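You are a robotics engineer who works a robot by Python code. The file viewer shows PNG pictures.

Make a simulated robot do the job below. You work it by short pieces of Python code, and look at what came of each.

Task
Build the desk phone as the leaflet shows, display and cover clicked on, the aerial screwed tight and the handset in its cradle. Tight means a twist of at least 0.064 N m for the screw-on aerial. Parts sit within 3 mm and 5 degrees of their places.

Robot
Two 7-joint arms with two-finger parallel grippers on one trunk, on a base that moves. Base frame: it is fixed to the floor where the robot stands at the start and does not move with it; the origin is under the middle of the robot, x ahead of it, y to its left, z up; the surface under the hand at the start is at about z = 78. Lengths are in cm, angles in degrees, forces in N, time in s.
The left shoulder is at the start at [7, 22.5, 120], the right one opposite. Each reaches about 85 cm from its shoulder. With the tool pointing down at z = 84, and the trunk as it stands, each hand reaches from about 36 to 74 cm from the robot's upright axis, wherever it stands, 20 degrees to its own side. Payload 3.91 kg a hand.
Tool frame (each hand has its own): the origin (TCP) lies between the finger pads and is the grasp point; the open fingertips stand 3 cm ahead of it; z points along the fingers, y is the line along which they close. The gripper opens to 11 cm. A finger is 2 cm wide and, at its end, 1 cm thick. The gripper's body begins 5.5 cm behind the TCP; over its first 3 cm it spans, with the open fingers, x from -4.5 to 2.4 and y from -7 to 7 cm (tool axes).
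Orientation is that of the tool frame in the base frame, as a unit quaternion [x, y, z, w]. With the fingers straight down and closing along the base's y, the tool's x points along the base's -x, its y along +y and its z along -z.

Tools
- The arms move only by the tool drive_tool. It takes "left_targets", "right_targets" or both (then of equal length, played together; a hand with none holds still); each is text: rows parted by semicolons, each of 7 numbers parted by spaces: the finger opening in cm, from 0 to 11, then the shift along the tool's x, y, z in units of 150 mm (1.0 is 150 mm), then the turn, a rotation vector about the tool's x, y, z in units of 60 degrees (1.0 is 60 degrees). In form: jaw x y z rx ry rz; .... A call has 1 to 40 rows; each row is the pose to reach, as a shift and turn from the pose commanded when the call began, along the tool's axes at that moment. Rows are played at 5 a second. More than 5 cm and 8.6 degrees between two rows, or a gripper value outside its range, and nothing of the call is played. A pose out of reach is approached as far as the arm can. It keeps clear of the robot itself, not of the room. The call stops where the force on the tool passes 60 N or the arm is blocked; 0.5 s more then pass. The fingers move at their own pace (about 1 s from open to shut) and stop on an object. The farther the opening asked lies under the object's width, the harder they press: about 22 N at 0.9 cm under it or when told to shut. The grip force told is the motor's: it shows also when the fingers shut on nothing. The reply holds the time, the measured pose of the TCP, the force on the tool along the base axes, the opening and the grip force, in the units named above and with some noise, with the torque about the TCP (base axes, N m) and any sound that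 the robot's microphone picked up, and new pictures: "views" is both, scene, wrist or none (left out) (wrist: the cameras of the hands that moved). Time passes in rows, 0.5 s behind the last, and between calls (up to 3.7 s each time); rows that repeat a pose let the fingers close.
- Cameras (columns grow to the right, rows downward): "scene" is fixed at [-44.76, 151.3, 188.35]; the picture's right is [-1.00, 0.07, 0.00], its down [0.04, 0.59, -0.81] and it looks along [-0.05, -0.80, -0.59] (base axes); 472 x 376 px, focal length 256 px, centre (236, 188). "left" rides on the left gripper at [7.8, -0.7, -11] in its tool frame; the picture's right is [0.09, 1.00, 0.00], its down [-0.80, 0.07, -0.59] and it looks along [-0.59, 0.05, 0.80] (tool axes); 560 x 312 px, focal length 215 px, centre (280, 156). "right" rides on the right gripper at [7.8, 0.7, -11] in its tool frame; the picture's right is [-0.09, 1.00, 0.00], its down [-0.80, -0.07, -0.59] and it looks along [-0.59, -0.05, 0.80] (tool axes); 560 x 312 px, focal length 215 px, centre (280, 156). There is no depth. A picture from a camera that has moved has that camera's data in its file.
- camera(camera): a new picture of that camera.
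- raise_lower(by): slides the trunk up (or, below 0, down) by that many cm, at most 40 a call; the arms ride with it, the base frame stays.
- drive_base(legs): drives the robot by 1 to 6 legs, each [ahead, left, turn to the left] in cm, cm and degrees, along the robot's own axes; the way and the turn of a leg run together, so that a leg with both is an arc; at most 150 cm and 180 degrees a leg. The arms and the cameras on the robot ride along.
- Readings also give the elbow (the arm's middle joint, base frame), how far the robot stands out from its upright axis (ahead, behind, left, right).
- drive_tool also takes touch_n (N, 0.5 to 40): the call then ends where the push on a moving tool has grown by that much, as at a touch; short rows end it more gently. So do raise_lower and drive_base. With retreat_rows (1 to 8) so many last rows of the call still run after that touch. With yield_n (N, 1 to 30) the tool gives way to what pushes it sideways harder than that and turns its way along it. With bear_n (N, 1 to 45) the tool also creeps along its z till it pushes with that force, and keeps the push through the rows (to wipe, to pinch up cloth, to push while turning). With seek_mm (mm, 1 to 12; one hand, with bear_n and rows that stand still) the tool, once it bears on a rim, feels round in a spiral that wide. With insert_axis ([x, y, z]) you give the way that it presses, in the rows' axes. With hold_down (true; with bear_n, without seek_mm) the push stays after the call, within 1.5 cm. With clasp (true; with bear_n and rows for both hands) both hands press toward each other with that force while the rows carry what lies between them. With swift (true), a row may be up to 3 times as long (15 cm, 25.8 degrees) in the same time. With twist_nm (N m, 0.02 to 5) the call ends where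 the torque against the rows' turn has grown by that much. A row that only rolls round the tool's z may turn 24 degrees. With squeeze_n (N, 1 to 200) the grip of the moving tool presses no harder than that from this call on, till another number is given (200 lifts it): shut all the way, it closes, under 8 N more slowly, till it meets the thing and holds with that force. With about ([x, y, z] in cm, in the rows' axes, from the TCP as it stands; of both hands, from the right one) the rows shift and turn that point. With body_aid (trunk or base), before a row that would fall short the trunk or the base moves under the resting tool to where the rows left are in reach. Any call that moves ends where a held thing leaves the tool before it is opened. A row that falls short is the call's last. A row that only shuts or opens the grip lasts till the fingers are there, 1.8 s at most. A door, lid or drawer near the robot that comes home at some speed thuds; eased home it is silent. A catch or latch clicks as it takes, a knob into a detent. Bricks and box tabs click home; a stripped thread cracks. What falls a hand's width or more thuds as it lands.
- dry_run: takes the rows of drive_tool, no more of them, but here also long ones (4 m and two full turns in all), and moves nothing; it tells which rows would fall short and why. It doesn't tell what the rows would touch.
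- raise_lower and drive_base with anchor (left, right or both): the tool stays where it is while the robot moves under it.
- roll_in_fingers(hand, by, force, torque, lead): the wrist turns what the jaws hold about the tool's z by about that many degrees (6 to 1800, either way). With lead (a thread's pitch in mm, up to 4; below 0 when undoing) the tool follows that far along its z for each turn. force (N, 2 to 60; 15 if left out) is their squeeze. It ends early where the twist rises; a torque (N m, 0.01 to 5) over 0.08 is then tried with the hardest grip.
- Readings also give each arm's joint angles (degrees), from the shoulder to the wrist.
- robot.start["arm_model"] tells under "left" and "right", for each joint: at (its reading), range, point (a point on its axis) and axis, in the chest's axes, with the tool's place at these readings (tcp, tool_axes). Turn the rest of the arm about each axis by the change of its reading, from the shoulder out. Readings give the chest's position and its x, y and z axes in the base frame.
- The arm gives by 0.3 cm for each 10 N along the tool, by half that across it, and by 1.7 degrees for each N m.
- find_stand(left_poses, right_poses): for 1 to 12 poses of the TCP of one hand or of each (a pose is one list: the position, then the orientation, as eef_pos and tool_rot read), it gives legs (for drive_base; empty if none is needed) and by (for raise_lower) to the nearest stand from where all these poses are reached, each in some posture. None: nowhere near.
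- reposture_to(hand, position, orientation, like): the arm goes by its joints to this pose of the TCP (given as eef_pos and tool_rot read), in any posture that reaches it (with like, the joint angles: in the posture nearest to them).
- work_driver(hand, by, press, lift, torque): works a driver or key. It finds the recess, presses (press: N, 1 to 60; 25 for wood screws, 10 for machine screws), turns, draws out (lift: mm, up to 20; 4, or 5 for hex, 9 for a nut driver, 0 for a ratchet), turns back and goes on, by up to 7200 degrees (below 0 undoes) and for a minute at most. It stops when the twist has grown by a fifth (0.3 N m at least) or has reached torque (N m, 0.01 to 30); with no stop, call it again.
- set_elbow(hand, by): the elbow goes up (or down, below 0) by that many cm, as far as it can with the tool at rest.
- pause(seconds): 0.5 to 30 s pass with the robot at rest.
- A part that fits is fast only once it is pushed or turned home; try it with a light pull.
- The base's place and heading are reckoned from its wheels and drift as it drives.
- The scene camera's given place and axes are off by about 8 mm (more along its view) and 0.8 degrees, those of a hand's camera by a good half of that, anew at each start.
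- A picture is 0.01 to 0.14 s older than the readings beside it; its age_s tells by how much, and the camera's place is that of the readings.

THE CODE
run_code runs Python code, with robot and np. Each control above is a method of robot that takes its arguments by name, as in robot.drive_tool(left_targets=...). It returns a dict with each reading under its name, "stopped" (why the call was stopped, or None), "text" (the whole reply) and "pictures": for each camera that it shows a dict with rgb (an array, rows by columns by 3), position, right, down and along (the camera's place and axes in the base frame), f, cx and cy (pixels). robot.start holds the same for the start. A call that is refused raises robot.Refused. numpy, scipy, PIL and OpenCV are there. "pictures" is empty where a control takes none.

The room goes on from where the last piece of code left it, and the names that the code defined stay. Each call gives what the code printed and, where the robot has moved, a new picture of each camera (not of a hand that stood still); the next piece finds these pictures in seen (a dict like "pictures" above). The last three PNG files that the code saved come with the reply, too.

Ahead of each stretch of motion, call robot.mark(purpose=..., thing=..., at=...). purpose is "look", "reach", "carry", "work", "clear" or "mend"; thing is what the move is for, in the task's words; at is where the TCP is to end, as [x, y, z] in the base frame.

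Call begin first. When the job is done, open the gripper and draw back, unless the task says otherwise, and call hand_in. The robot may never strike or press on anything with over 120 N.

Request:
begin()

```text
The code runs in /workdir/runs/start0.
t: 0.0
left_eef_pos: [54.9, 13.91, 105.85]
left_tool_rot: [-0.001, 1.0, 0.0, 0.0]
left_force: [0.9, 0.1, 0.5]
left_ft_torque: [0.04, 0.02, -0.02]
left_opening: 10.99
left_grip_force: 0.0
left_joint angles: [119.8, 23.1, -113.9, 80.4, -83.7, 28.5, 143.1]
left_elbow: [31.95, 32.31, 133.42]
right_eef_pos: [38.42, -22.12, 111.63]
right_tool_rot: [0.0, 1.0, 0.0, 0.0]
right_force: [0.2, 0.3, 0.2]
right_ft_torque: [-0.01, 0.0, 0.01]
right_opening: 11.01
right_grip_force: 0.2
right_joint angles: [-15.5, 139.3, 38.7, 124.4, -68.2, 44.8, 157.6]
right_elbow: [14.68, -41.23, 142.36]
trunk travel left (down, up): [-69.5, 24.5]
robot x, y, heading: [0.27, 0.1, 0.0]
stands out: [60.1, 26.5, 40.4, 48.9]
chest position: [0.52, 0.01, 119.93]
chest axes: [[1.0, 0.0, -0.0039], [0.0, 1.0, 0.0005], [0.0039, -0.0005, 1.0]]
at 0 s; pictures: scene, right, left
```

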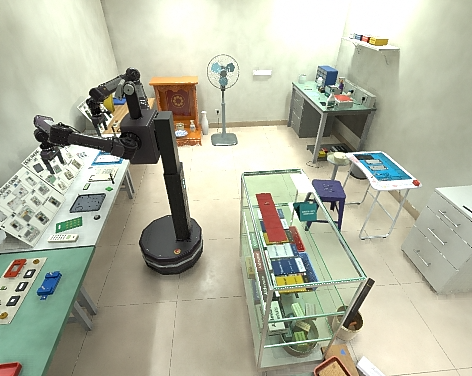

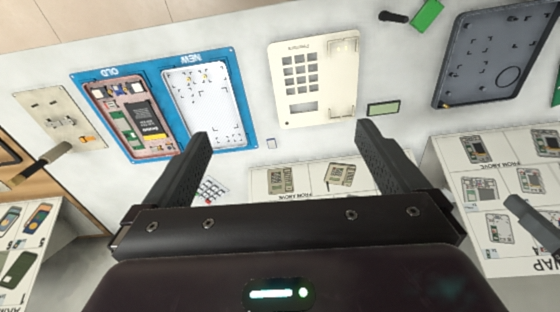

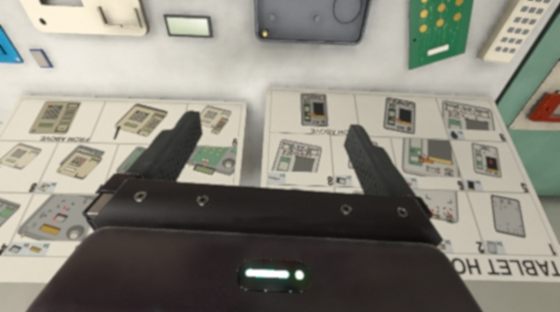

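```python
from PIL import Image
import cv2, json
print({k:(v if k not in('pictures',) else None) for k,v in robot.start.items()})
P=robot.start['pictures']
for k,p in P.items():
    print(k,{a:b for a,b in p.items() if a!='rgb'})
def save(p,name,scale=3,rot=False,crop=None):
    im=p['rgb'] if isinstance(p,dict) else p
    im=np.asarray(im).astype(np.uint8)
    if crop: im=im[crop[1]:crop[3],crop[0]:crop[2]]
    im=cv2.resize(im,None,fx=scale,fy=scale,interpolation=cv2.INTER_CUBIC)
    if rot: im=im[::-1,::-1]
    Image.fromarray(im).save(name)
save(P['scene'],'s.png',6,crop=(0,60,200,320))
save(P['left'],'l.png',3,True)
save(P['right'],'r.png',3,True)
```

```text
{'stopped': None, 'text': 't: 0.0\nleft_eef_pos: [54.9, 13.91, 105.85]\nleft_tool_rot: [-0.001, 1.0, 0.0, 0.0]\nleft_force: [0.9, 0.1, 0.5]\nleft_ft_torque: [0.04, 0.02, -0.02]\nleft_opening: 10.99\nleft_grip_force: 0.0\nleft_joint angles: [119.8, 23.1, -113.9, 80.4, -83.7, 28.5, 143.1]\nleft_elbow: [31.95, 32.31, 133.42]\nright_eef_pos: [38.42, -22.12, 111.63]\nright_tool_rot: [0.0, 1.0, 0.0, 0.0]\nright_force: [0.2, 0.3, 0.2]\nright_ft_torque: [-0.01, 0.0, 0.01]\nright_opening: 11.01\nright_grip_force: 0.2\nright_joint angles: [-15.5, 139.3, 38.7, 124.4, -68.2, 44.8, 157.6]\nright_elbow: [14.68, -41.23, 142.36]\ntrunk travel left (down, up): [-69.5, 24.5]\nrobot x, y, heading: [0.27, 0.1, 0.0]\nstands out: [60.1, 26.5, 40.4, 48.9]\nchest position: [0.52, 0.01, 119.93]\nchest axes: [[1.0, 0.0, -0.0039], [0.0, 1.0, 0.0005], [0.0039, -0.0005, 1.0]]', 't': 0.0, 'left_eef_pos': [54.9, 13.91, 105.85], 'left_tool_rot': [-0.001, 1.0, 0.0, 0.0], 'left_force': [0.9, 0.1, 0.5], 'left_ft_torque': [0.04, 0.02, -0.02], 'left_opening': 10.99, 'left_grip_force': 0.0, 'left_joint angles': [119.8, 23.1, -113.9, 80.4, -83.7, 28.5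, 143.1], 'left_elbow': [31.95, 32.31, 133.42], 'right_eef_pos': [38.42, -22.12, 111.63], 'right_tool_rot': [0.0, 1.0, 0.0, 0.0], 'right_force': [0.2, 0.3, 0.2], 'right_ft_torque': [-0.01, 0.0, 0.01], 'right_opening': 11.01, 'right_grip_force': 0.2, 'right_joint angles': [-15.5, 139.3, 38.7, 124.4, -68.2, 44.8, 157.6], 'right_elbow': [14.68, -41.23, 142.36], 'trunk travel left (down, up)': [-69.5, 24.5], 'robot x, y, heading': [0.27, 0.1, 0.0], 'stands out': [60.1, 26.5, 40.4, 48.9], 'chest position': [0.52, 0.01, 119.93], 'chest axes': [[1.0, 0.0, -0.0039], [0.0, 1.0, 0.0005], [0.0039, -0.0005, 1.0]], 'pictures': None, 'arm_model': {'left': {'at': [119.81, 23.11, -113.86, 80.42, -83.72, 28.51, 143.14], 'range': [[-66.0, 170.0], [-23.0, 147.0], [-147.0, 147.0], [2.0, 144.0], [-84.0, 84.0], [-115.0, 115.0], [-172.0, 172.0]], 'point': [[6.53, 15.56, 0.04], [6.53, 22.56, 0.03], [13.69, 26.09, 4.18], [31.44, 32.66, 13.5], [51.04, 11.93, 11.86], [53.95, 14.08, 5.29], [53.99, 14.07, -0.21]], 'axis': [[0.0, -1.0, 0.0005], [-0.5005, 0.0004, 0.8657], [-0.7963, -0.3927, -0.4602], [0.3203, 0.3717, -0.8714], [-0.6997, -0.5272, -0.4821], [-0.5997, 0.8002, -0.0046], [-0.0071, 0.0005, 1.0]], 'slides': [False, False, False, False, False, False, False], 'tcp': [54.09, 14.07, -13.71], 'tool_axes': [[-1.0, 0.0001, -0.0071], [0.0001, 1.0, -0.0005], [0.0071, -0.0005, -1.0]]}, 'right': {'at': [-15.54, 139.34, 38.69, 124.38, -68.23, 44.8, 157.64], 'range': [[-66.0, 170.0], [-23.0, 147.0], [-147.0, 147.0], [2.0, 144.0], [-84.0, 84.0], [-115.0, 115.0], [-172.0, 172.0]], 'point': [[6.53, -15.44, 0.05], [6.53, -22.44, 0.06], [8.33, -28.3, 6.64], [14.26, -41.03, 22.39], [32.57, -19.93, 16.42], [37.5, -21.95, 11.13], [37.54, -21.95, 5.63]], 'axis': [[0.0, -1.0, 0.0005], [-0.9645, 0.0001, 0.2641], [0.2003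, -0.6512, 0.732], [-0.4687, 0.5924, 0.6553], [0.6511, -0.2697, 0.7095], [0.3806, 0.9247, 0.0021], [0.0071, -0.0006, -1.0]], 'slides': [False, False, False, False, False, False, False], 'tcp': [37.63, -21.96, -7.87], 'tool_axes': [[-1.0, 0.0002, -0.0071], [0.0002, 1.0, -0.0006], [0.0071, -0.0006, -1.0]]}}}
scene {'position': array([-44.76, 151.3 , 188.35]), 'right': array([-0.9978,  0.0662,  0.    ]), 'down': array([ 0.0392,  0.5908, -0.8058]), 'along': array([-0.0533, -0.8041, -0.5921]), 'f': 256.2, 'cx': 236.0, 'cy': 188.0, 'age_s': 0.086}
right {'position': array([ 30.69, -21.38, 122.75]), 'right': array([ 9.030e-02,  9.959e-01, -7.000e-04]), 'down': array([ 0.8013, -0.0722,  0.5938]), 'along': array([ 0.5913, -0.0542, -0.8046]), 'f': 214.8, 'cx': 280.0, 'cy': 156.0, 'age_s': 0.1}
left {'position': array([ 47.3 ,  13.16, 116.76]), 'right': array([-8.790e-02,  9.961e-01,  1.000e-04]), 'down': array([0.8007, 0.0705, 0.595 ]), 'along': array([ 0.5927,  0.0524, -0.8037]), 'f': 214.8, 'cx': 280.0, 'cy': 156.0, 'age_s': 0.097}
at 0 s; pictures: s.png, l.png, r.png
```

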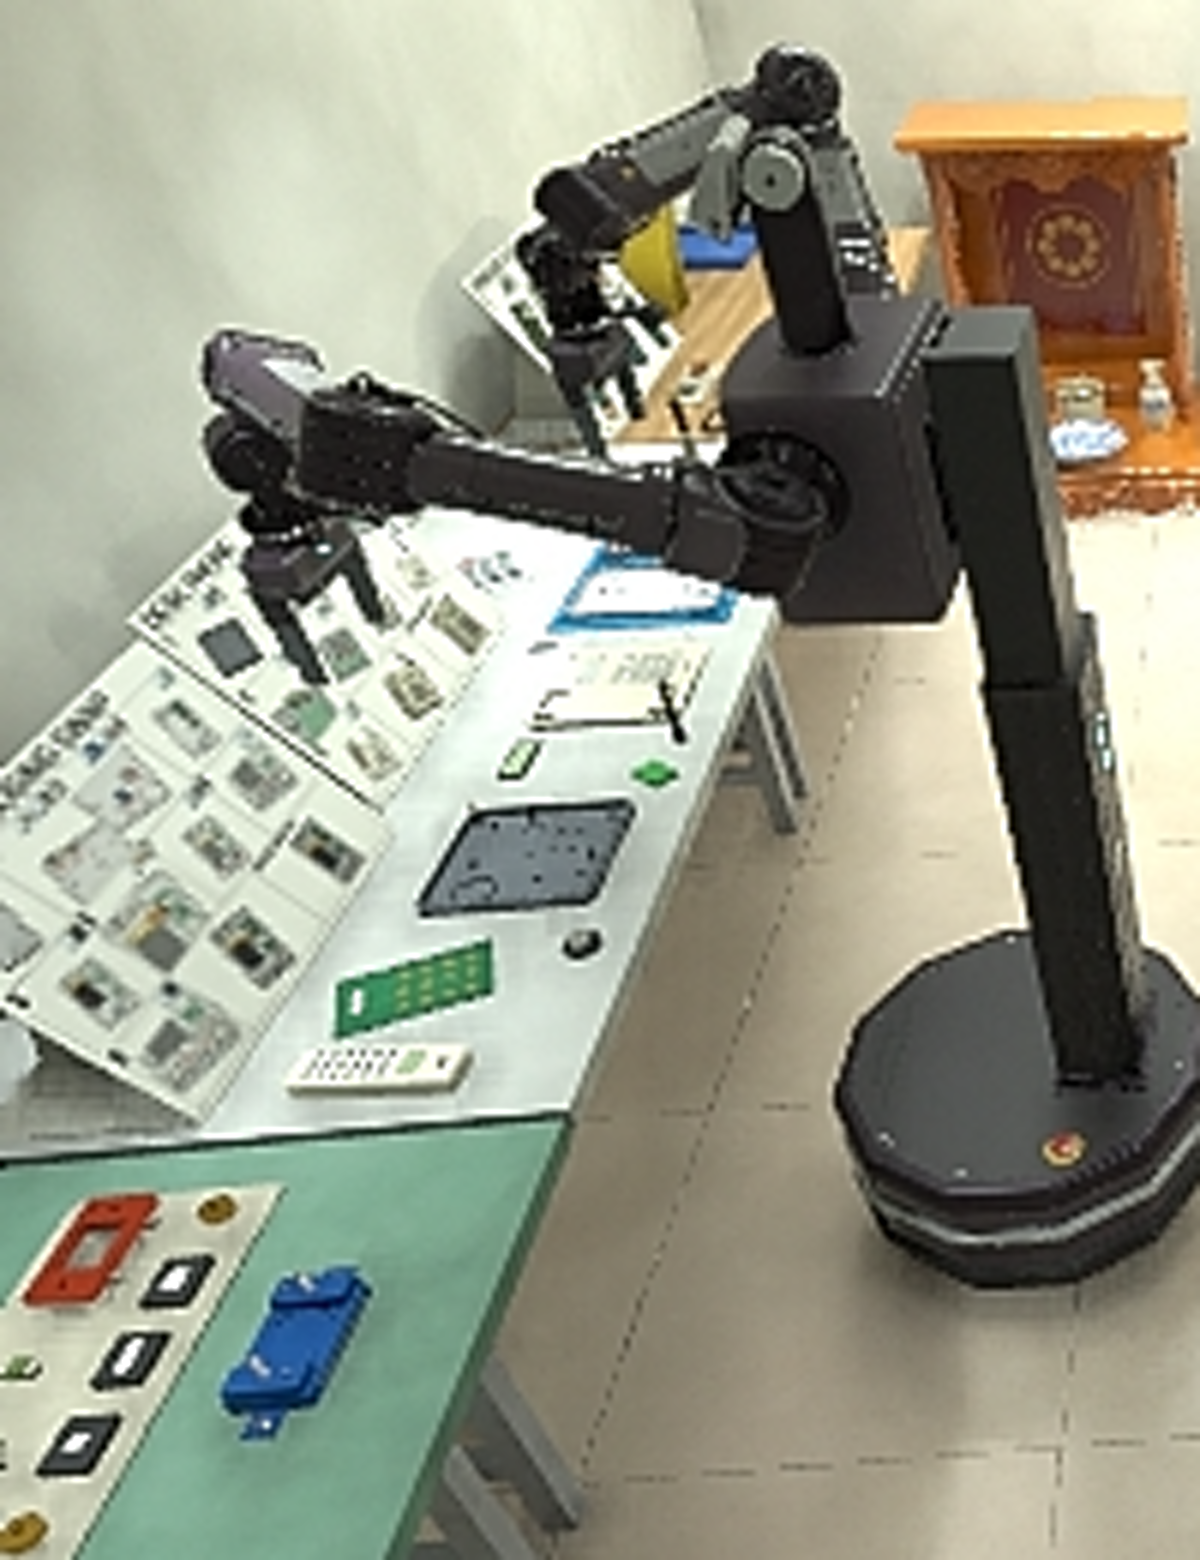

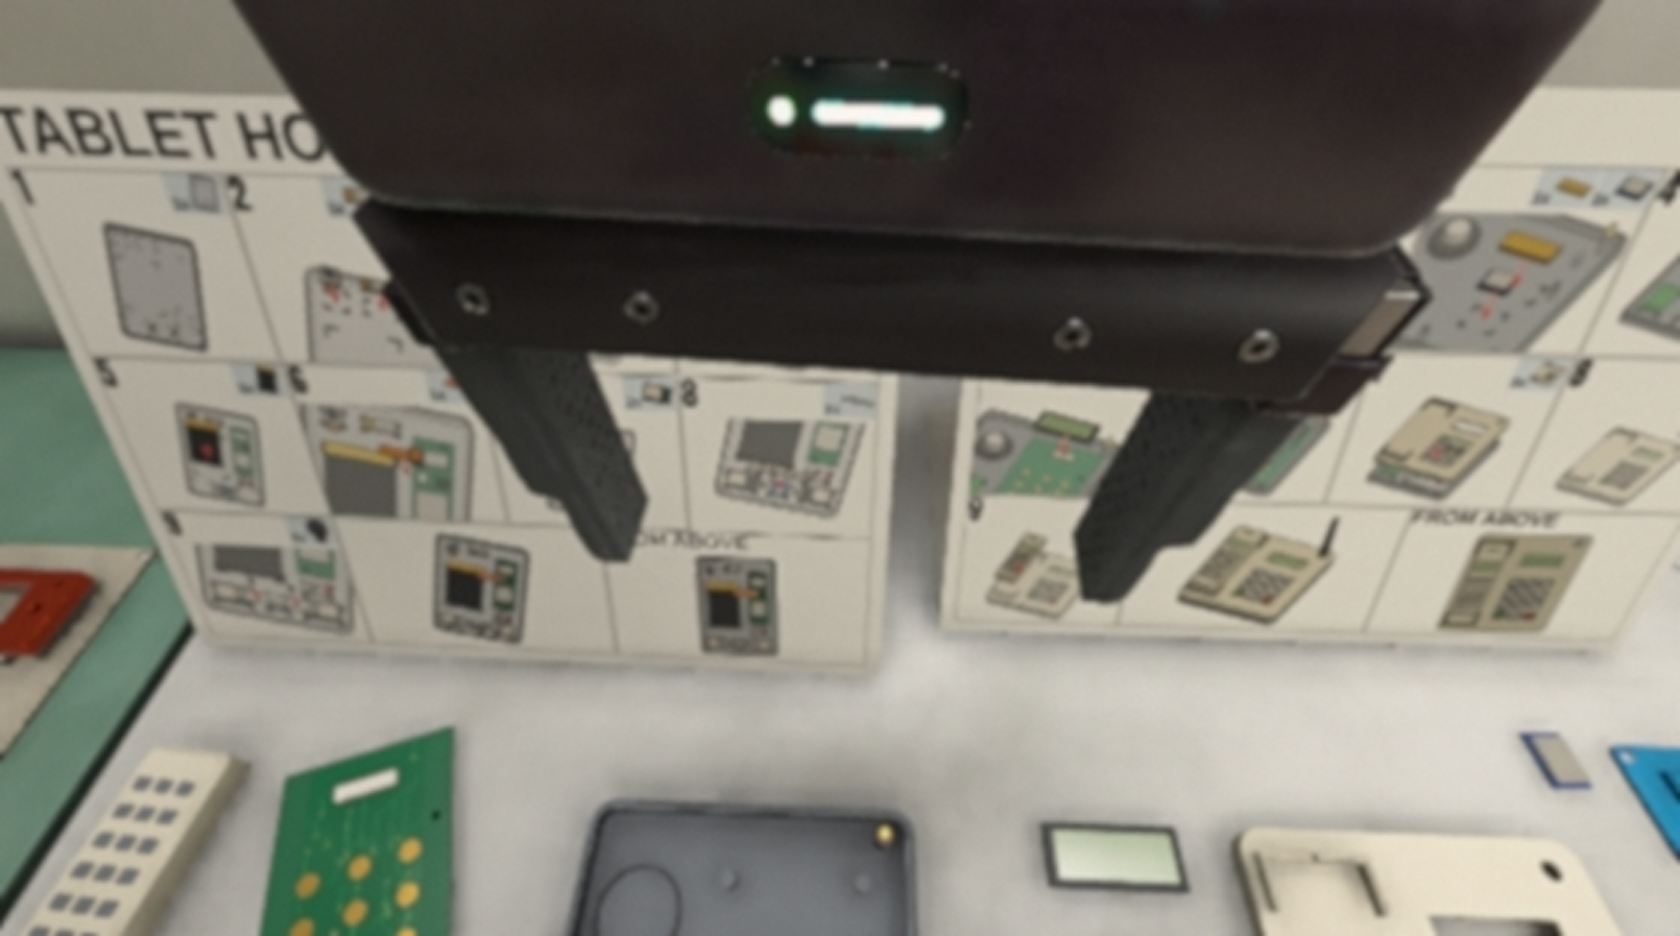

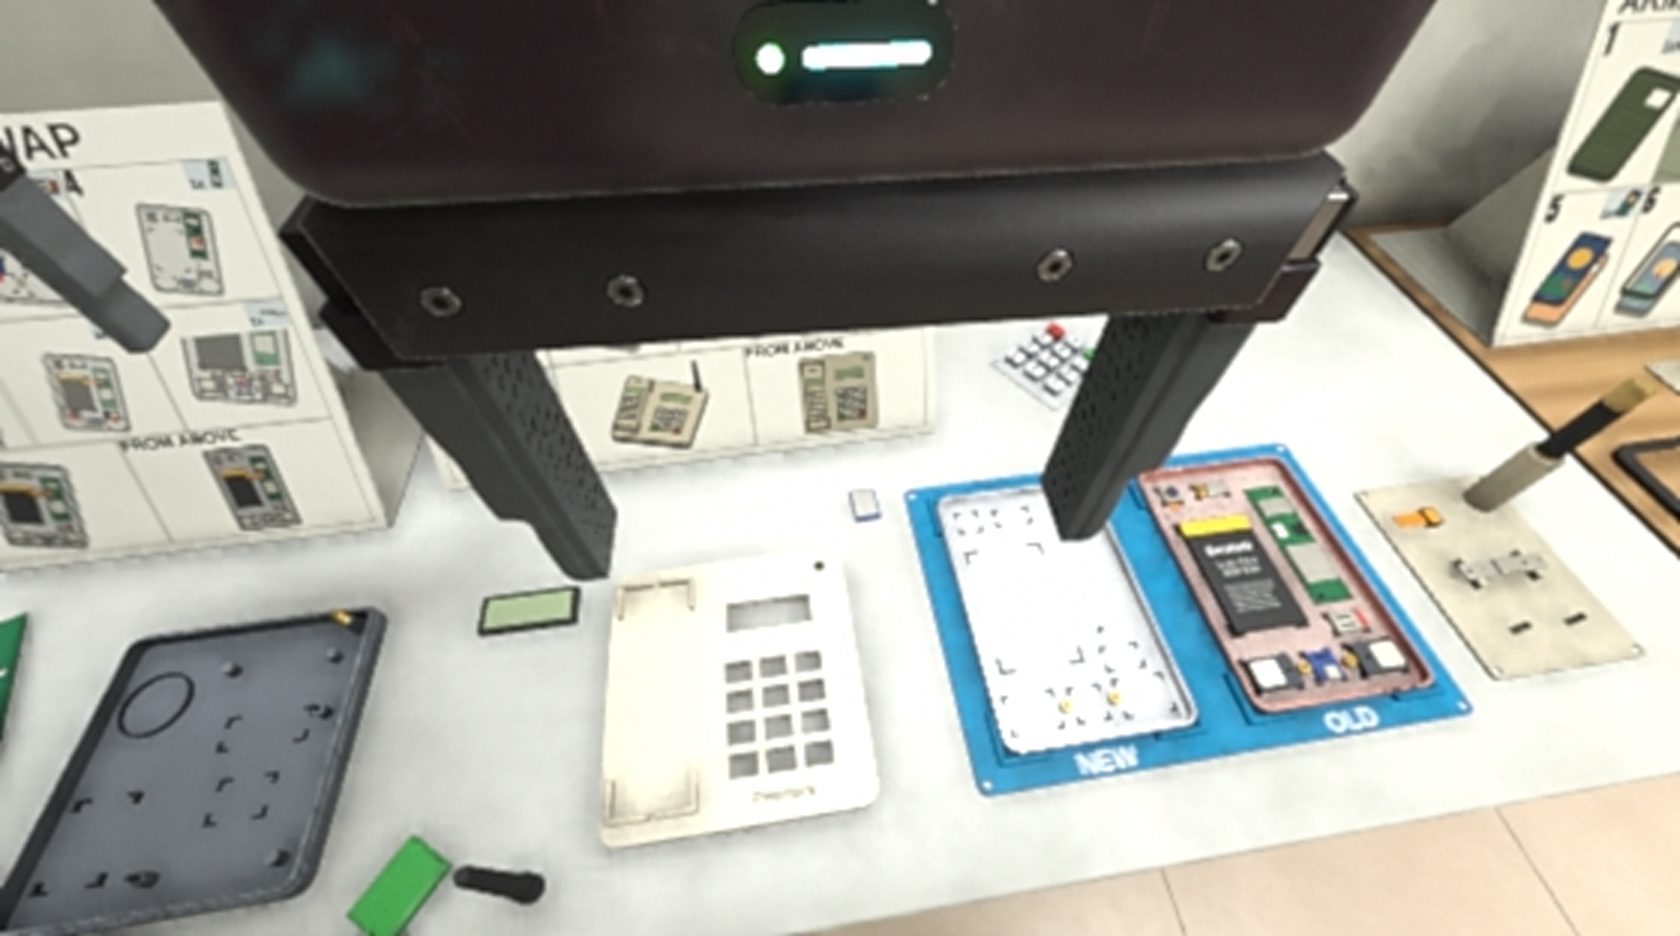

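```python
from scipy.spatial.transform import Rotation as Rot, Slerp
np.set_printoptions(precision=2,suppress=True,linewidth=160)
def ray(p,u,v):
    d=np.array(p['along'])+np.array(p['right'])*(u-p['cx'])/p['f']+np.array(p['down'])*(v-p['cy'])/p['f']
    return np.array(p['position'],float),d/np.linalg.norm(d)
def onz(p,u,v,z=78):
    o,d=ray(p,u,v); return o+d*(z-o[2])/d[2]
def proj(p,X):
    X=np.asarray(X,float)-p['position']
    zc=X@np.array(p['along'])
    return np.stack([p['cx']+p['f']*(X@np.array(p['right']))/zc,p['cy']+p['f']*(X@np.array(p['down']))/zc],-1)
def tri(*obs):
    A=np.zeros((3,3));b=np.zeros(3)
    for p,u,v in obs:
        o,d=ray(p,u,v);M=np.eye(3)-np.outer(d,d);A+=M;b+=M@o
    X=np.linalg.solve(A,b)
    return X,[np.round(proj(p,X)-[u,v],1) for p,u,v in obs]
def ortho(p,x0,x1,y0,y1,z=78,s=20,name=None,grid=5):
    # picture: up = +x, right = -y
    xs=x1-(np.arange(int((x1-x0)*s))+.5)/s; ys=y1-(np.arange(int((y1-y0)*s))+.5)/s
    Y,X=np.meshgrid(ys,xs)
    uv=proj(p,np.stack([X,Y,np.full_like(X,z)],-1)).astype(np.float32)-0.5
    im=cv2.remap(np.asarray(p['rgb']).astype(np.uint8),uv[...,0],uv[...,1],cv2.INTER_CUBIC)
    if grid:
        o=im.copy()
        for x in np.arange(np.ceil(x0/grid)*grid,x1+1e-6,grid):
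            r=int(round((x1-x)*s)); cv2.line(o,(0,r),(im.shape[1],r),(255,0,0),1)
        for y in np.arange(np.ceil(y0/grid)*grid,y1+1e-6,grid):
            c=int(round((y1-y)*s)); cv2.line(o,(c,0),(c,im.shape[0]),(255,0,0),1)
        im=cv2.addWeighted(o,.35,im,.65,0)
        for x in np.arange(np.ceil(x0/grid)*grid,x1+1e-6,grid):
            cv2.putText(im,'%g'%x,(2,int((x1-x)*s)-2),0,.45,(255,0,255),1)
        for y in np.arange(np.ceil(y0/grid)*grid,y1+1e-6,grid):
            cv2.putText(im,'%g'%y,(int((y1-y)*s)+2,12),0,.45,(255,0,255),1)
    if name: Image.fromarray(im).save(name)
    return im
ortho(P['right'],28,80,-60,25,name='a.png',s=18)
ortho(P['left'],40,75,-35,55,name='b.png',s=18)
ortho(P['scene'],25,80,-60,55,name='c.png',s=12)
```

```text
at 0 s; pictures: a.png, b.png, c.png
```

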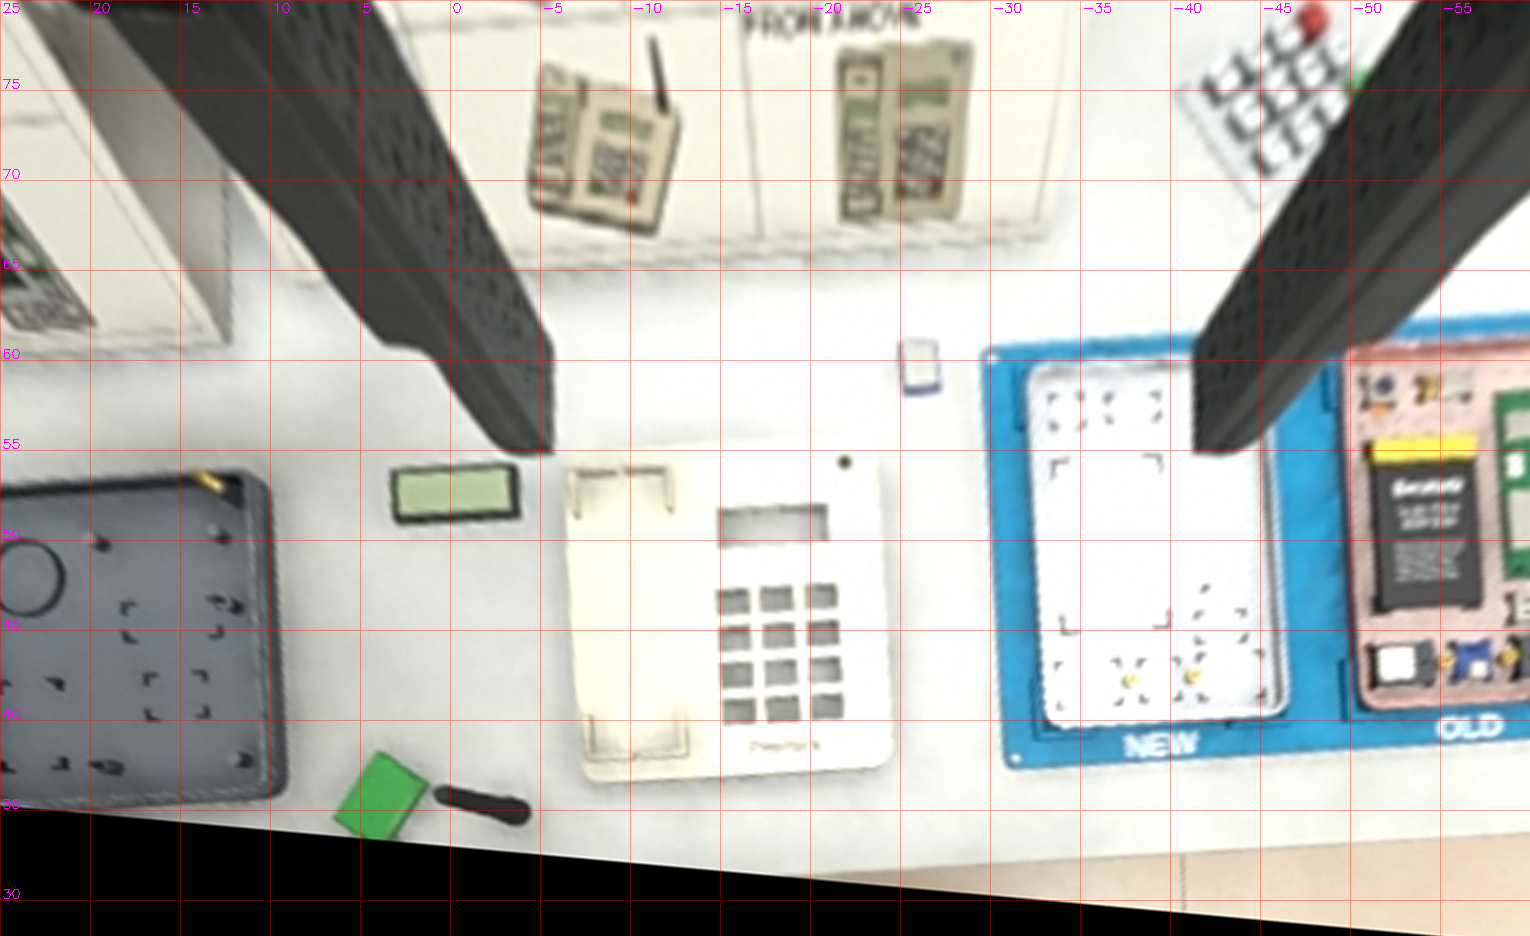

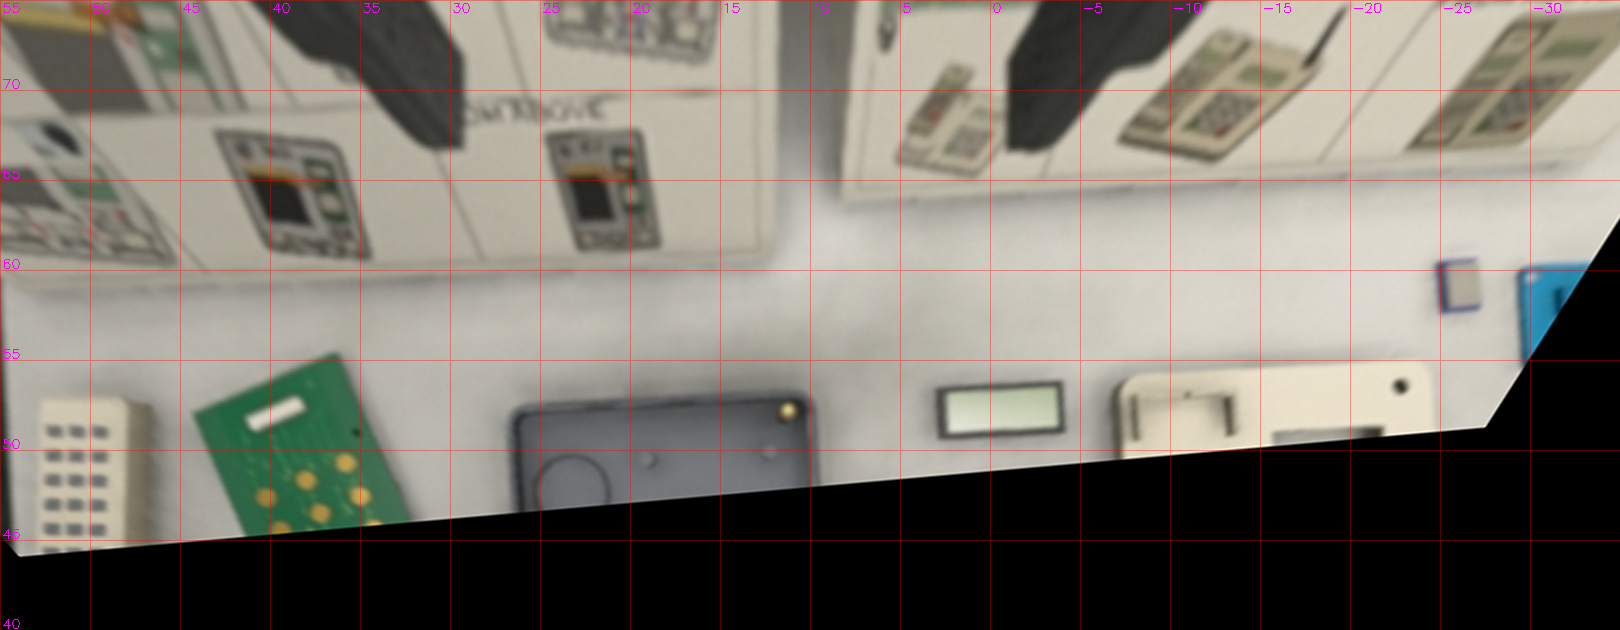

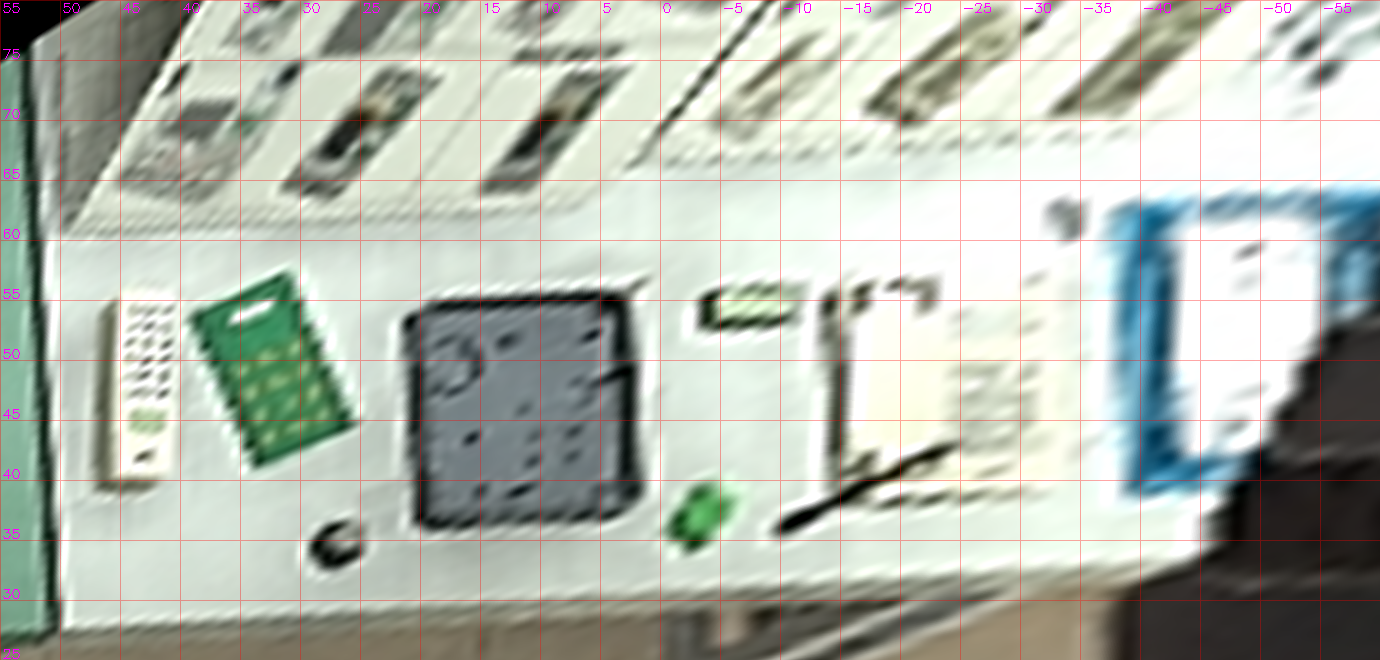

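```python
def rr(u,v,s=3): return (560-u/s,312-v/s)
L,R=P['left'],P['right']
for a,b in [((1335,520),(696,363)),((1610,650),(932,430)),((1413,513),(745,347)),((1550,870),(819,566)),((884,833),(335,615)),((1043,825),(483,598)),((1178,826),(579,586)),((1187,890),(577,620))]:
    print(tri((L,*rr(*a)),(R,*rr(*b))))
print([m for m in dir(robot) if not m.startswith('_')])
```

```text
(array([ 69.23, -13.18,  85.72]), [array([-0.4,  1.1]), array([ 0.1, -0.8])])
(array([ 66.22, -32.77,  78.51]), [array([-0.8,  1.8]), array([ 0.3, -1.3])])
(array([ 69.74, -17.19,  86.46]), [array([-0.9,  1.9]), array([ 0.2, -1.4])])
(array([ 53.54, -21.85,  79.12]), [array([-0.3,  1.1]), array([ 0.2, -0.7])])
(array([51.84, 11.42, 81.21]), [array([-0. ,  0.1]), array([ 0.1, -0.1])])
(array([53.36,  3.02, 78.76]), [array([-0.3,  0.9]), array([ 0.3, -0.6])])
(array([53.83, -3.92, 78.75]), [array([-0. ,  0.2]), array([ 0.1, -0.1])])
(array([51.17, -3.98, 78.35]), [array([-0.3,  1.1]), array([ 0.3, -0.7])])
['Refused', 'start']
at 0 s; pictures: none, as the robot has not moved
```

```python
S=dict(robot.start)
def upd(r):
    for k,v in r.items():
        if k!='pictures': S[k]=v
    return r
def pose(h): return np.array(S[h+'_eef_pos'],float),Rot.from_quat(S[h+'_tool_rot'])
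DOWN=Rot.from_quat([0,1,0,0])
def ori(yaw=0,tilt=0,roll=0):
    # yaw about base z, tilt: fingers lean forward
    return Rot.from_euler('z',yaw,degrees=True)*Rot.from_euler('y',-tilt,degrees=True)*Rot.from_euler('x',roll,degrees=True)*DOWN
JAW={'left':11.0,'right':11.0}
def plan(h,wps,v=4.0,w=7.5,n=None,smooth=True):
    # wps: list of (pos, rot or None, jaw or None); returns dense sampler + rows needed
    p0,R0=pose(h); ps=[p0];Rs=[R0];js=[JAW[h]]
    for wp in wps:
        ps.append(np.array(wp[0],float)); Rs.append(wp[1] if len(wp)>1 and wp[1] is not None else Rs[-1]); js.append(wp[2] if len(wp)>2 and wp[2] is not None else js[-1])
    c=[0]
    for i in range(1,len(ps)):
        c.append(c[-1]+max(np.linalg.norm(ps[i]-ps[i-1])/v,np.degrees((Rs[i-1].inv()*Rs[i]).magnitude())/w,0.05))
    c=np.array(c); T=c[-1]
    nn=max(2,int(np.ceil(T+1.5))) if n is None else n
    # trapezoid speed profile
    k=np.arange(nn)+.5; sp=np.minimum(1,np.minimum(k,nn-k)/1.5) if smooth else np.ones(nn)
    t=np.cumsum(sp); t=np.minimum(t/t[-1]*T,T)
    ps=np.array(ps)
    Pp=np.stack([np.interp(t,c,ps[:,i]) for i in range(3)],1)
    Rr=Slerp(c,Rot.concatenate(Rs))(t); J=np.interp(t,c,js)
    rows=[]
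    for i in range(nn):
        d=R0.inv().apply(Pp[i]-p0)/15; rv=np.degrees((R0.inv()*Rr[i]).as_rotvec())/60
        rows.append([J[i],*d,*rv])
    return rows
def txt(rows): return '; '.join(' '.join('%.5f'%x for x in r) for r in rows)
def show(r,hs=('left','right')):
    print('t',r.get('t'),'stopped:',r.get('stopped'))
    for h in hs:
        if h+'_eef_pos' in r:
            e=(Rot.from_quat(r[h+'_tool_rot'])*DOWN.inv()).as_euler('ZYX',degrees=True)
            print(' ',h,r[h+'_eef_pos'],'yaw/tilt/roll',np.round([e[0],-e[1],e[2]],1),'F',r.get(h+'_force'),'T',r.get(h+'_ft_torque'),'open',r.get(h+'_opening'),'grip',r.get(h+'_grip_force'),'q',r.get(h+'_joint angles'))
    for l in r.get('text','').split('\n'):
        if not l.startswith(('t:','left_','right_','trunk travel','robot x','stands out','chest')) or 'mean' in l: print('  >',l)
def go(left=None,right=None,v=4.0,w=7.5,hold=0,dry=False,n=None,smooth=True,**kw):
    hs={h:wp for h,wp in(('left',left),('right',right)) if wp}
    if n is None: n=max(len(plan(h,wp,v,w)) for h,wp in hs.items())
    rows={h:plan(h,wp,v,w,n,smooth) for h,wp in hs.items()}
    for h in rows: rows[h]+= [rows[h][-1]]*hold
    args={h+'_targets':txt(r) for h,r in rows.items()}
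    if dry:
        r=robot.dry_run(**args); print(n,'rows:',r['text']); return r
    r=upd(robot.drive_tool(**args,**kw))
    for h in rows: JAW[h]=rows[h][-1][0]
    show(r,tuple(hs)); return r
def snap(c,n=4):
    ps=[robot.camera(camera=c)['pictures'][c] for i in range(n)]
    p=dict(ps[-1]); p['rgb']=np.mean([q['rgb'].astype(float) for q in ps],0).round().astype(np.uint8)
    for k in('position','right','down','along'): p[k]=np.mean([q[k] for q in ps],0)
    if c!='scene': p['tcp']=pose(c)
    return p
go(left=[((35,27,100),ori(0))],right=[((68,-12.7,104),ori(0,28))],dry=True)
go(left=[((33,33,81),ori(0))],dry=True)
go(left=[((35.5,4,81),ori(-35))],dry=True)
go(right=[((35.5,4,81),ori(55))],dry=True)
go(right=[((35,-3.5,86),ori(0))],dry=True)
go(right=[((74,-46,81),ori(35))],dry=True)
go(right=[((45,16,82),ori(0))],left=[((40,40,100),ori(0))],dry=True)
```

```text
10 rows: right hand would fall short: row 7, 8, 9, 10 (row 7: joint 1, 2 at its end (1 is at the shoulder); short by 1.4 cm and 1.0 degrees; another posture of the arm reaches the last pose; with body_aid the robot looks for a place from which the rows are in reach)
12 rows: every row is in reach
10 rows: every row is in reach
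12 rows: right hand would fall short: row 6, 7, 8, 9, 10, 11, 12 (row 6: joint 1, 2 at its end (1 is at the shoulder); short by 1.0 cm and 1.0 degrees; another posture of the arm reaches the last pose; with body_aid the robot looks for a place from which the rows are in reach)
10 rows: right hand would fall short: row 5, 6, 7, 8, 9, 10 (row 5: joint 1, 5, 7 at its end (1 is at the shoulder); short by 2.0 cm and 0.0 degrees; another posture of the arm reaches the last pose; with body_aid the robot looks for a place from which the rows are in reach)
15 rows: right hand would fall short: row 9, 10, 11, 12, 13, 14, 15 (row 9: joint 1, 2 at its end (1 is at the shoulder); short by 0.6 cm and 0.0 degrees; no clear posture reaches the last pose from here; it does with the base 20.0 cm ahead and 0.0 to the left; with body_aid the robot looks for a place from which the rows are in reach)
14 rows: left hand would fall short: row 13, 14 (row 13: joint 3, 5 at its end (1 is at the shoulder); short by 0.8 cm and 0.0 degrees; another posture of the arm reaches the last pose; with body_aid the robot looks for a place from which the rows are in reach)
right hand would fall short: row 5, 6, 7, 8, 9, 10, 11, 12, 13, 14 (row 5: joint 1, 2, 5, 7 at its end (1 is at the shoulder); short by 1.1 cm and 0.0 degrees; no clear posture reaches the last pose from here; it does with the base 7.1 cm ahead and 7.1 to the left; it does with the tool turned by [15.0, 0.0, 0.0] degrees about the base axes; with body_aid the robot looks for a place from which the rows are in reach)
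at 0 s; pictures: scene
```

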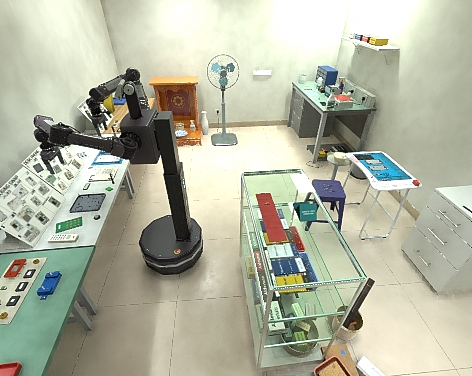

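```python
from scipy.optimize import least_squares
AM=robot.start['arm_model']
def _rod(a,t):
    K=np.array([[0,-a[2],a[1]],[a[2],0,-a[0]],[-a[1],a[0],0]]); return np.eye(3)+np.sin(t)*K+(1-np.cos(t))*K@K
def fk(h,q,chest=None,pts=False):
    m=AM[h]; Rm=np.eye(3); t=np.zeros(3); J=[]
    for i in range(7):
        a=np.array(m['axis'][i]);a=a/np.linalg.norm(a);p=np.array(m['point'][i])
        J.append(Rm@p+t)
        Ri=_rod(a,np.radians(q[i]-m['at'][i])); t=t+Rm@(p-Ri@p); Rm=Rm@Ri
    C=np.array(S['chest axes']).T; c=np.array(S['chest position'] if chest is None else chest)
    pos=C@(Rm@np.array(m['tcp'])+t)+c; Ro=C@Rm@np.array(m['tool_axes']).T
    if pts: return pos,Ro,np.array([C@j+c for j in J])
    return pos,Ro
def ik(h,pos,Rt,q0=None,chest=None,wm=0.3):
    rg=np.array(AM[h]['range']); mid=rg.mean(1); hw=(rg[:,1]-rg[:,0])/2
    q0=mid if q0 is None else np.clip(q0,rg[:,0]+.1,rg[:,1]-.1); M=Rt.as_matrix()
    def f(q):
        p,Ro=fk(h,q,chest)
        return np.r_[(p-pos)*3,np.degrees(Rot.from_matrix(Ro@M.T).as_rotvec()),wm*((q-mid)/hw)**3]
    s=least_squares(f,q0,bounds=(rg[:,0],rg[:,1]),max_nfev=80)
    return s.x,np.linalg.norm(s.fun[:6]),np.min(hw-np.abs(s.x-mid))
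def iks(h,pos,Rt,chest=None,n=12):
    rg=np.array(AM[h]['range']); rs=np.random.RandomState(0); out=[]
    for i in range(n):
        q,e,m=ik(h,np.array(pos,float),Rt,rs.uniform(rg[:,0],rg[:,1]),chest)
        if e<.3 and not any(np.abs(q-o[0]).max()<20 for o in out): out.append((q,m))
    for q,m in sorted(out,key=lambda o:-o[1]): print('   ',q.round(0),'margin %.0f'%m,'elbow',fk(h,q,chest,True)[2][3].round(0))
    return out
print(fk('right',S['right_joint angles']))
for h,p,o in [('right',(68,-12.7,104),ori(0,28)),('right',(59.5,-26,81),ori(0)),('right',(35.5,4,81),ori(55)),('right',(35.5,4,81),ori(-35)),('right',(45,15,82),ori(0)),('right',(45,-15,82),ori(0)),('right',(52,11,88),ori(0)),('left',(45,16,82),ori(0)),('left',(45,-15,82),ori(0)),('left',(59.5,-26,81),ori(0)),('left',(46,49,81),ori(0))]:
    print(h,p); iks(h,p,o)
```

```text
(array([ 38.12, -21.93, 111.92]), array([[-1., -0.,  0.],
       [-0.,  1.,  0.],
       [-0.,  0., -1.]]))
right (68, -12.7, 104)
    [ 108.   22. -105.   70.  -69.   -3.  139.] margin 15 elbow [ 34. -32. 128.]
    [  48.   -2.  -18.   80.   25. -100.   -7.] margin 15 elbow [ 31. -21. 101.]
right (59.5, -26, 81)
    [  31.    3.   -3.   69.   22. -101.  -21.] margin 14 elbow [ 24. -24.  95.]
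right (35.5, 4, 81)
    [   7.    1.  -50.  104.   18. -110.  -23.] margin 5 elbow [ 12. -21.  90.]
right (35.5, 4, 81)
    [  95.    0. -119.  100.  -60.    0. -137.] margin 23 elbow [ 37. -21. 122.]
    [   7.    1.  -50.  104.   19. -110.   67.] margin 5 elbow [ 12. -21.  90.]
right (45, 15, 82)
    [  80.  -19. -103.   51.  -77.   -1.  161.] margin 4 elbow [ 34. -11. 115.]
    [  25.  -22.  -44.   69.   14. -102.   34.] margin 1 elbow [ 20. -10.  96.]
right (45, -15, 82)
    [   6.    5.  -19.  106.   20. -111.   -0.] margin 4 elbow [ 12. -25.  90.]
right (52, 11, 88)
    [  93.  -18. -112.   47.  -75.   17.  156.] margin 5 elbow [ 35. -12. 121.]
    [  36.  -22.  -36.   65.   23. -107.   19.] margin 1 elbow [ 25. -10.  99.]
left (45, 16, 82)
    [   6.    6.  -18.  106.   20. -111.   -1.] margin 4 elbow [12. 25. 90.]
left (45, -15, 82)
    [  80.  -20. -103.   50.  -77.   -1.  161.] margin 3 elbow [ 34.  11. 115.]
    [  25.  -22.  -44.   69.   14. -102.   34.] margin 1 elbow [20. 10. 96.]
left (59.5, -26, 81)
left (46, 49, 81)
    [  81.   69. -103.   76.  -69.    2.   98.] margin 15 elbow [ 19.  50. 118.]
    [  16.   12.   29.   86.   10. -106.  -41.] margin 9 elbow [17. 30. 92.]
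    [109.  14. 143.  84.  33.  24. 169.] margin 3 elbow [ 35.  31. 128.]
at 0 s; pictures: none, as the robot has not moved
```

```python
def jpath(h,q1,n=10):
    q0=np.array(S[h+'_joint angles'])
    for t in np.linspace(0,1,n+1):
        p,Ro,J=fk(h,q0+(q1-q0)*t,pts=True); print('%.1f'%t,p.round(0),'z',Ro[:,2].round(2),'elbow',J[3].round(0))
for p,o in [((56,-14,112),ori(0,20)),((68,-12.7,104),ori(0,28))]:
    q,e,m=ik('right',np.array(p),o,np.array([108,22,-105,70,-69,-3,139]));print(q,e,m);jpath('right',q)
    go(right=[(p,o)],dry=True)
go(right=[((62,-13,106),ori(0,30))],dry=True)
go(left=[((66,-11,104),ori(0,28))],dry=True)
```

```text
[ 133.25   28.92 -118.3    95.67  -71.54   18.5   154.71] 0.0016891872507655864 12.461654938797437
0.0 [ 38. -22. 112.] z [ 0.  0. -1.] elbow [ 15. -41. 142.]
0.1 [ 40. -29. 115.] z [ 0.15  0.14 -0.98] elbow [  9. -46. 139.]
0.2 [ 41. -33. 115.] z [ 0.27  0.29 -0.92] elbow [  6. -49. 134.]
0.3 [ 42. -35. 113.] z [ 0.34  0.43 -0.84] elbow [  5. -51. 128.]
0.4 [ 44. -33. 111.] z [ 0.34  0.56 -0.75] elbow [  7. -52. 123.]
0.5 [ 47. -28. 110.] z [ 0.3   0.66 -0.69] elbow [ 12. -52. 119.]
0.6 [ 49. -22. 109.] z [ 0.21  0.7  -0.69] elbow [ 17. -51. 118.]
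0.7 [ 50. -16. 109.] z [ 0.14  0.65 -0.75] elbow [ 23. -48. 120.]
0.8 [ 51. -12. 108.] z [ 0.12  0.52 -0.85] elbow [ 27. -44. 125.]
0.9 [ 53. -11. 109.] z [ 0.19  0.29 -0.94] elbow [ 29. -40. 131.]
1.0 [ 56. -14. 112.] z [ 0.34  0.   -0.94] elbow [ 27. -35. 138.]
7 rows: right hand would fall short: row 7 (row 7: joint 2, 5 at its end (1 is at the shoulder); short by 1.0 cm and 1.0 degrees; another posture of the arm reaches the last pose; with body_aid the robot looks for a place from which the rows are in reach)
[ 107.54   22.   -105.43   69.94  -68.56   -2.63  138.76] 0.0014881831181276079 15.436656124223973
0.0 [ 38. -22. 112.] z [ 0.  0. -1.] elbow [ 15. -41. 142.]
0.1 [ 42. -29. 115.] z [ 0.18  0.14 -0.97] elbow [ 10. -46. 139.]
0.2 [ 44. -35. 115.] z [ 0.32  0.26 -0.91] elbow [  7. -49. 133.]
0.3 [ 46. -39. 112.] z [ 0.41  0.37 -0.83] elbow [  6. -52. 127.]
0.4 [ 49. -39. 108.] z [ 0.45  0.46 -0.77] elbow [  8. -52. 121.]
0.5 [ 52. -36. 104.] z [ 0.42  0.54 -0.73] elbow [ 12. -52. 117.]
0.6 [ 56. -30. 101.] z [ 0.36  0.58 -0.73] elbow [ 18. -50. 115.]
0.7 [ 59. -23.  99.] z [ 0.3   0.56 -0.77] elbow [ 24. -47. 115.]
0.8 [ 62. -17.  98.] z [ 0.27  0.45 -0.85] elbow [ 29. -42. 118.]
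0.9 [ 64. -13. 100.] z [ 0.32  0.26 -0.91] elbow [ 33. -37. 122.]
1.0 [ 68. -13. 104.] z [ 0.47  0.   -0.88] elbow [ 34. -32. 128.]
10 rows: right hand would fall short: row 7, 8, 9, 10 (row 7: joint 1, 2 at its end (1 is at the shoulder); short by 1.4 cm and 1.0 degrees; another posture of the arm reaches the last pose; with body_aid the robot looks for a place from which the rows are in reach)
8 rows: right hand would fall short: row 7, 8 (row 7: joint 1, 2 at its end (1 is at the shoulder); short by 1.1 cm and 1.0 degrees; another posture of the arm reaches the last pose; with body_aid the robot looks for a place from which the rows are in reach)
9 rows: left hand would fall short: row 9 (row 9: the arm would meet the robot's body; short by 0.7 cm and 1.0 degrees; another posture of the arm reaches the last pose; with body_aid the robot looks for a place from which the rows are in reach)
at 0 s; pictures: scene
```

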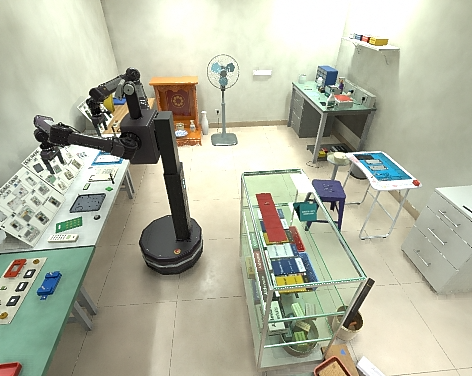

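```python
tp=[65,-12.7,105];o=ori(0,32)
q,e,m=ik('right',np.array(tp),o,np.array([108,22,-105,70,-69,-3,139]));print(q)
robot.mark(purpose='look',thing='leaflet',at=tp)
r=upd(robot.reposture_to(hand='right',position=tp,orientation=list(o.as_quat()),like=list(q)));show(r)
lf1=snap('right',6);save(lf1,'a.png',3,True)
```

```text
[ 109.8    28.07 -104.78   83.49  -68.38   -8.4   145.22]
t 4.8 stopped: None
  left [54.9, 13.95, 105.84] yaw/tilt/roll [ 0.1 -0.1  0. ] F [-0.7, 0.2, 0.5] T [0.03, -0.01, 0.01] open 10.99 grip 0.1 q [120.0, 23.2, -113.9, 80.8, -83.7, 28.6, 143.3]
  right [65.06, -12.76, 104.85] yaw/tilt/roll [-0.3 31.9  0.2] F [0.4, 0.8, 0.4] T [0.01, 0.01, -0.01] open 11.01 grip 0.0 q [107.5, 28.9, -100.7, 83.9, -71.0, -10.9, 144.7]
at 5 s; pictures: scene, right, a.png
```

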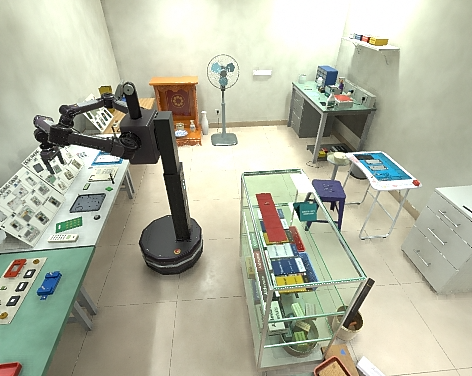

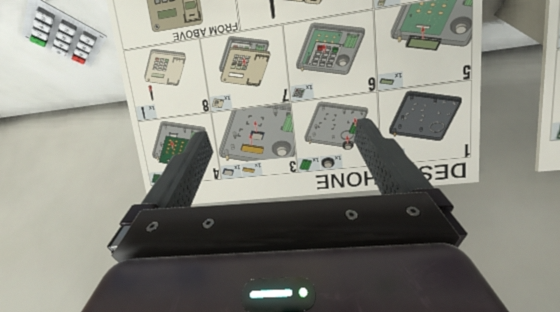

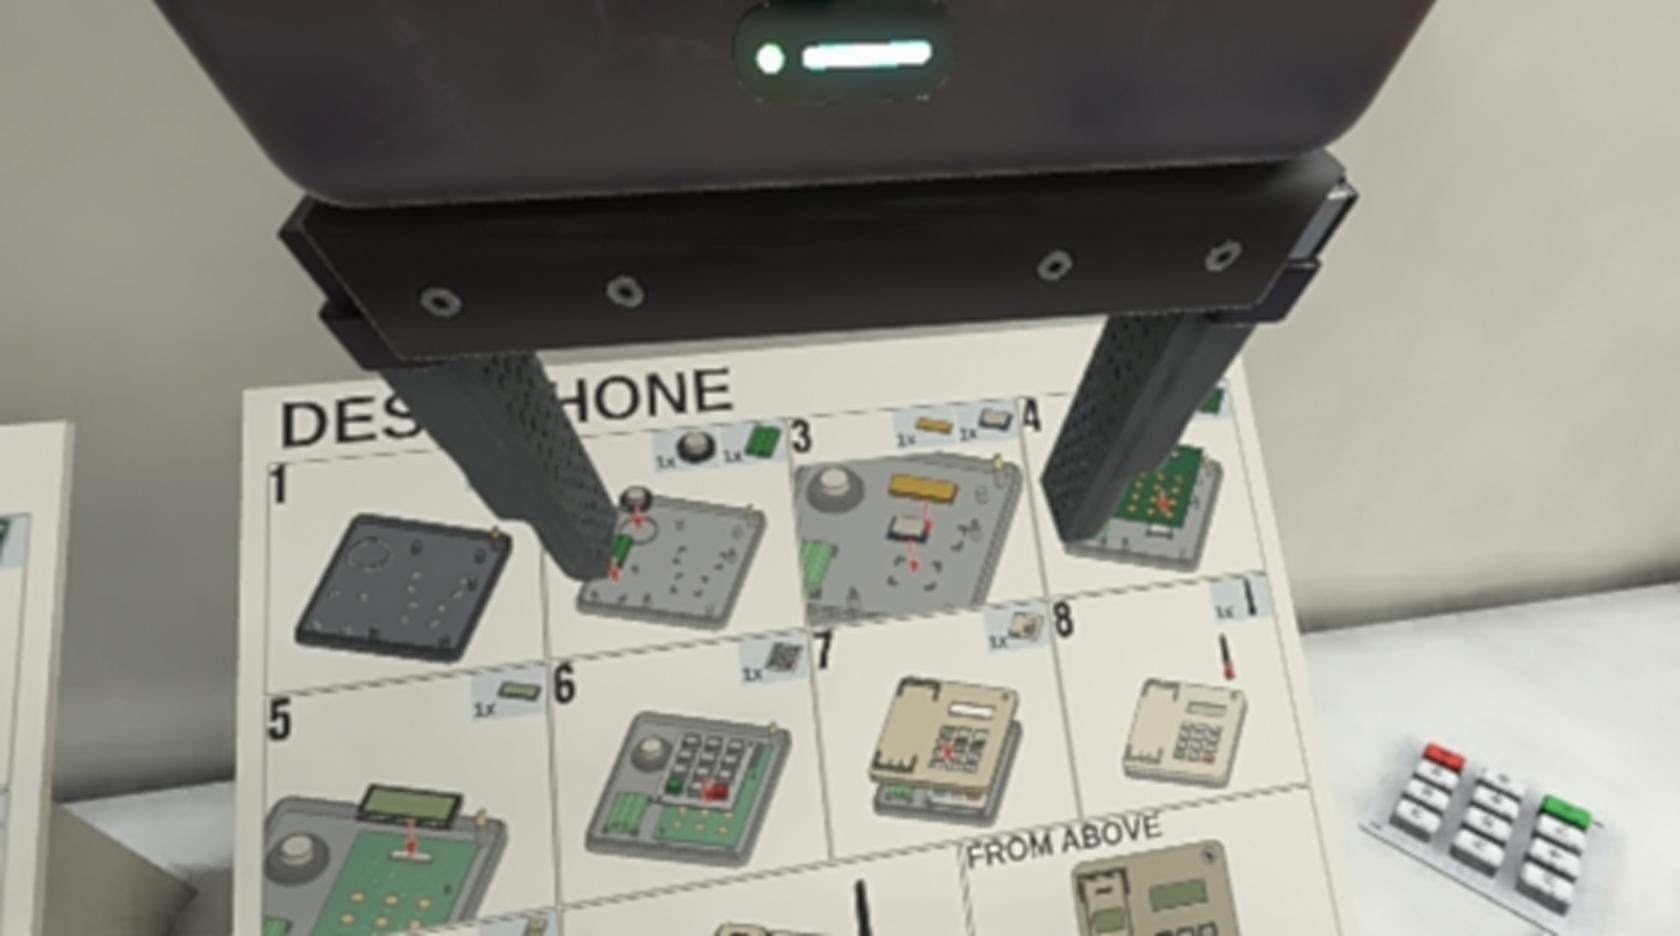

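```python
lf1=snap('right',12)
save(lf1,'a.png',7,True,crop=(140,90,380,190))
save(lf1,'b.png',5,True,crop=(130,0,480,125))
sc=snap('scene',10)
save(sc,'c.png',10,crop=(30,120,150,250))
```

```text
at 5 s; pictures: a.png, b.png, c.png
```

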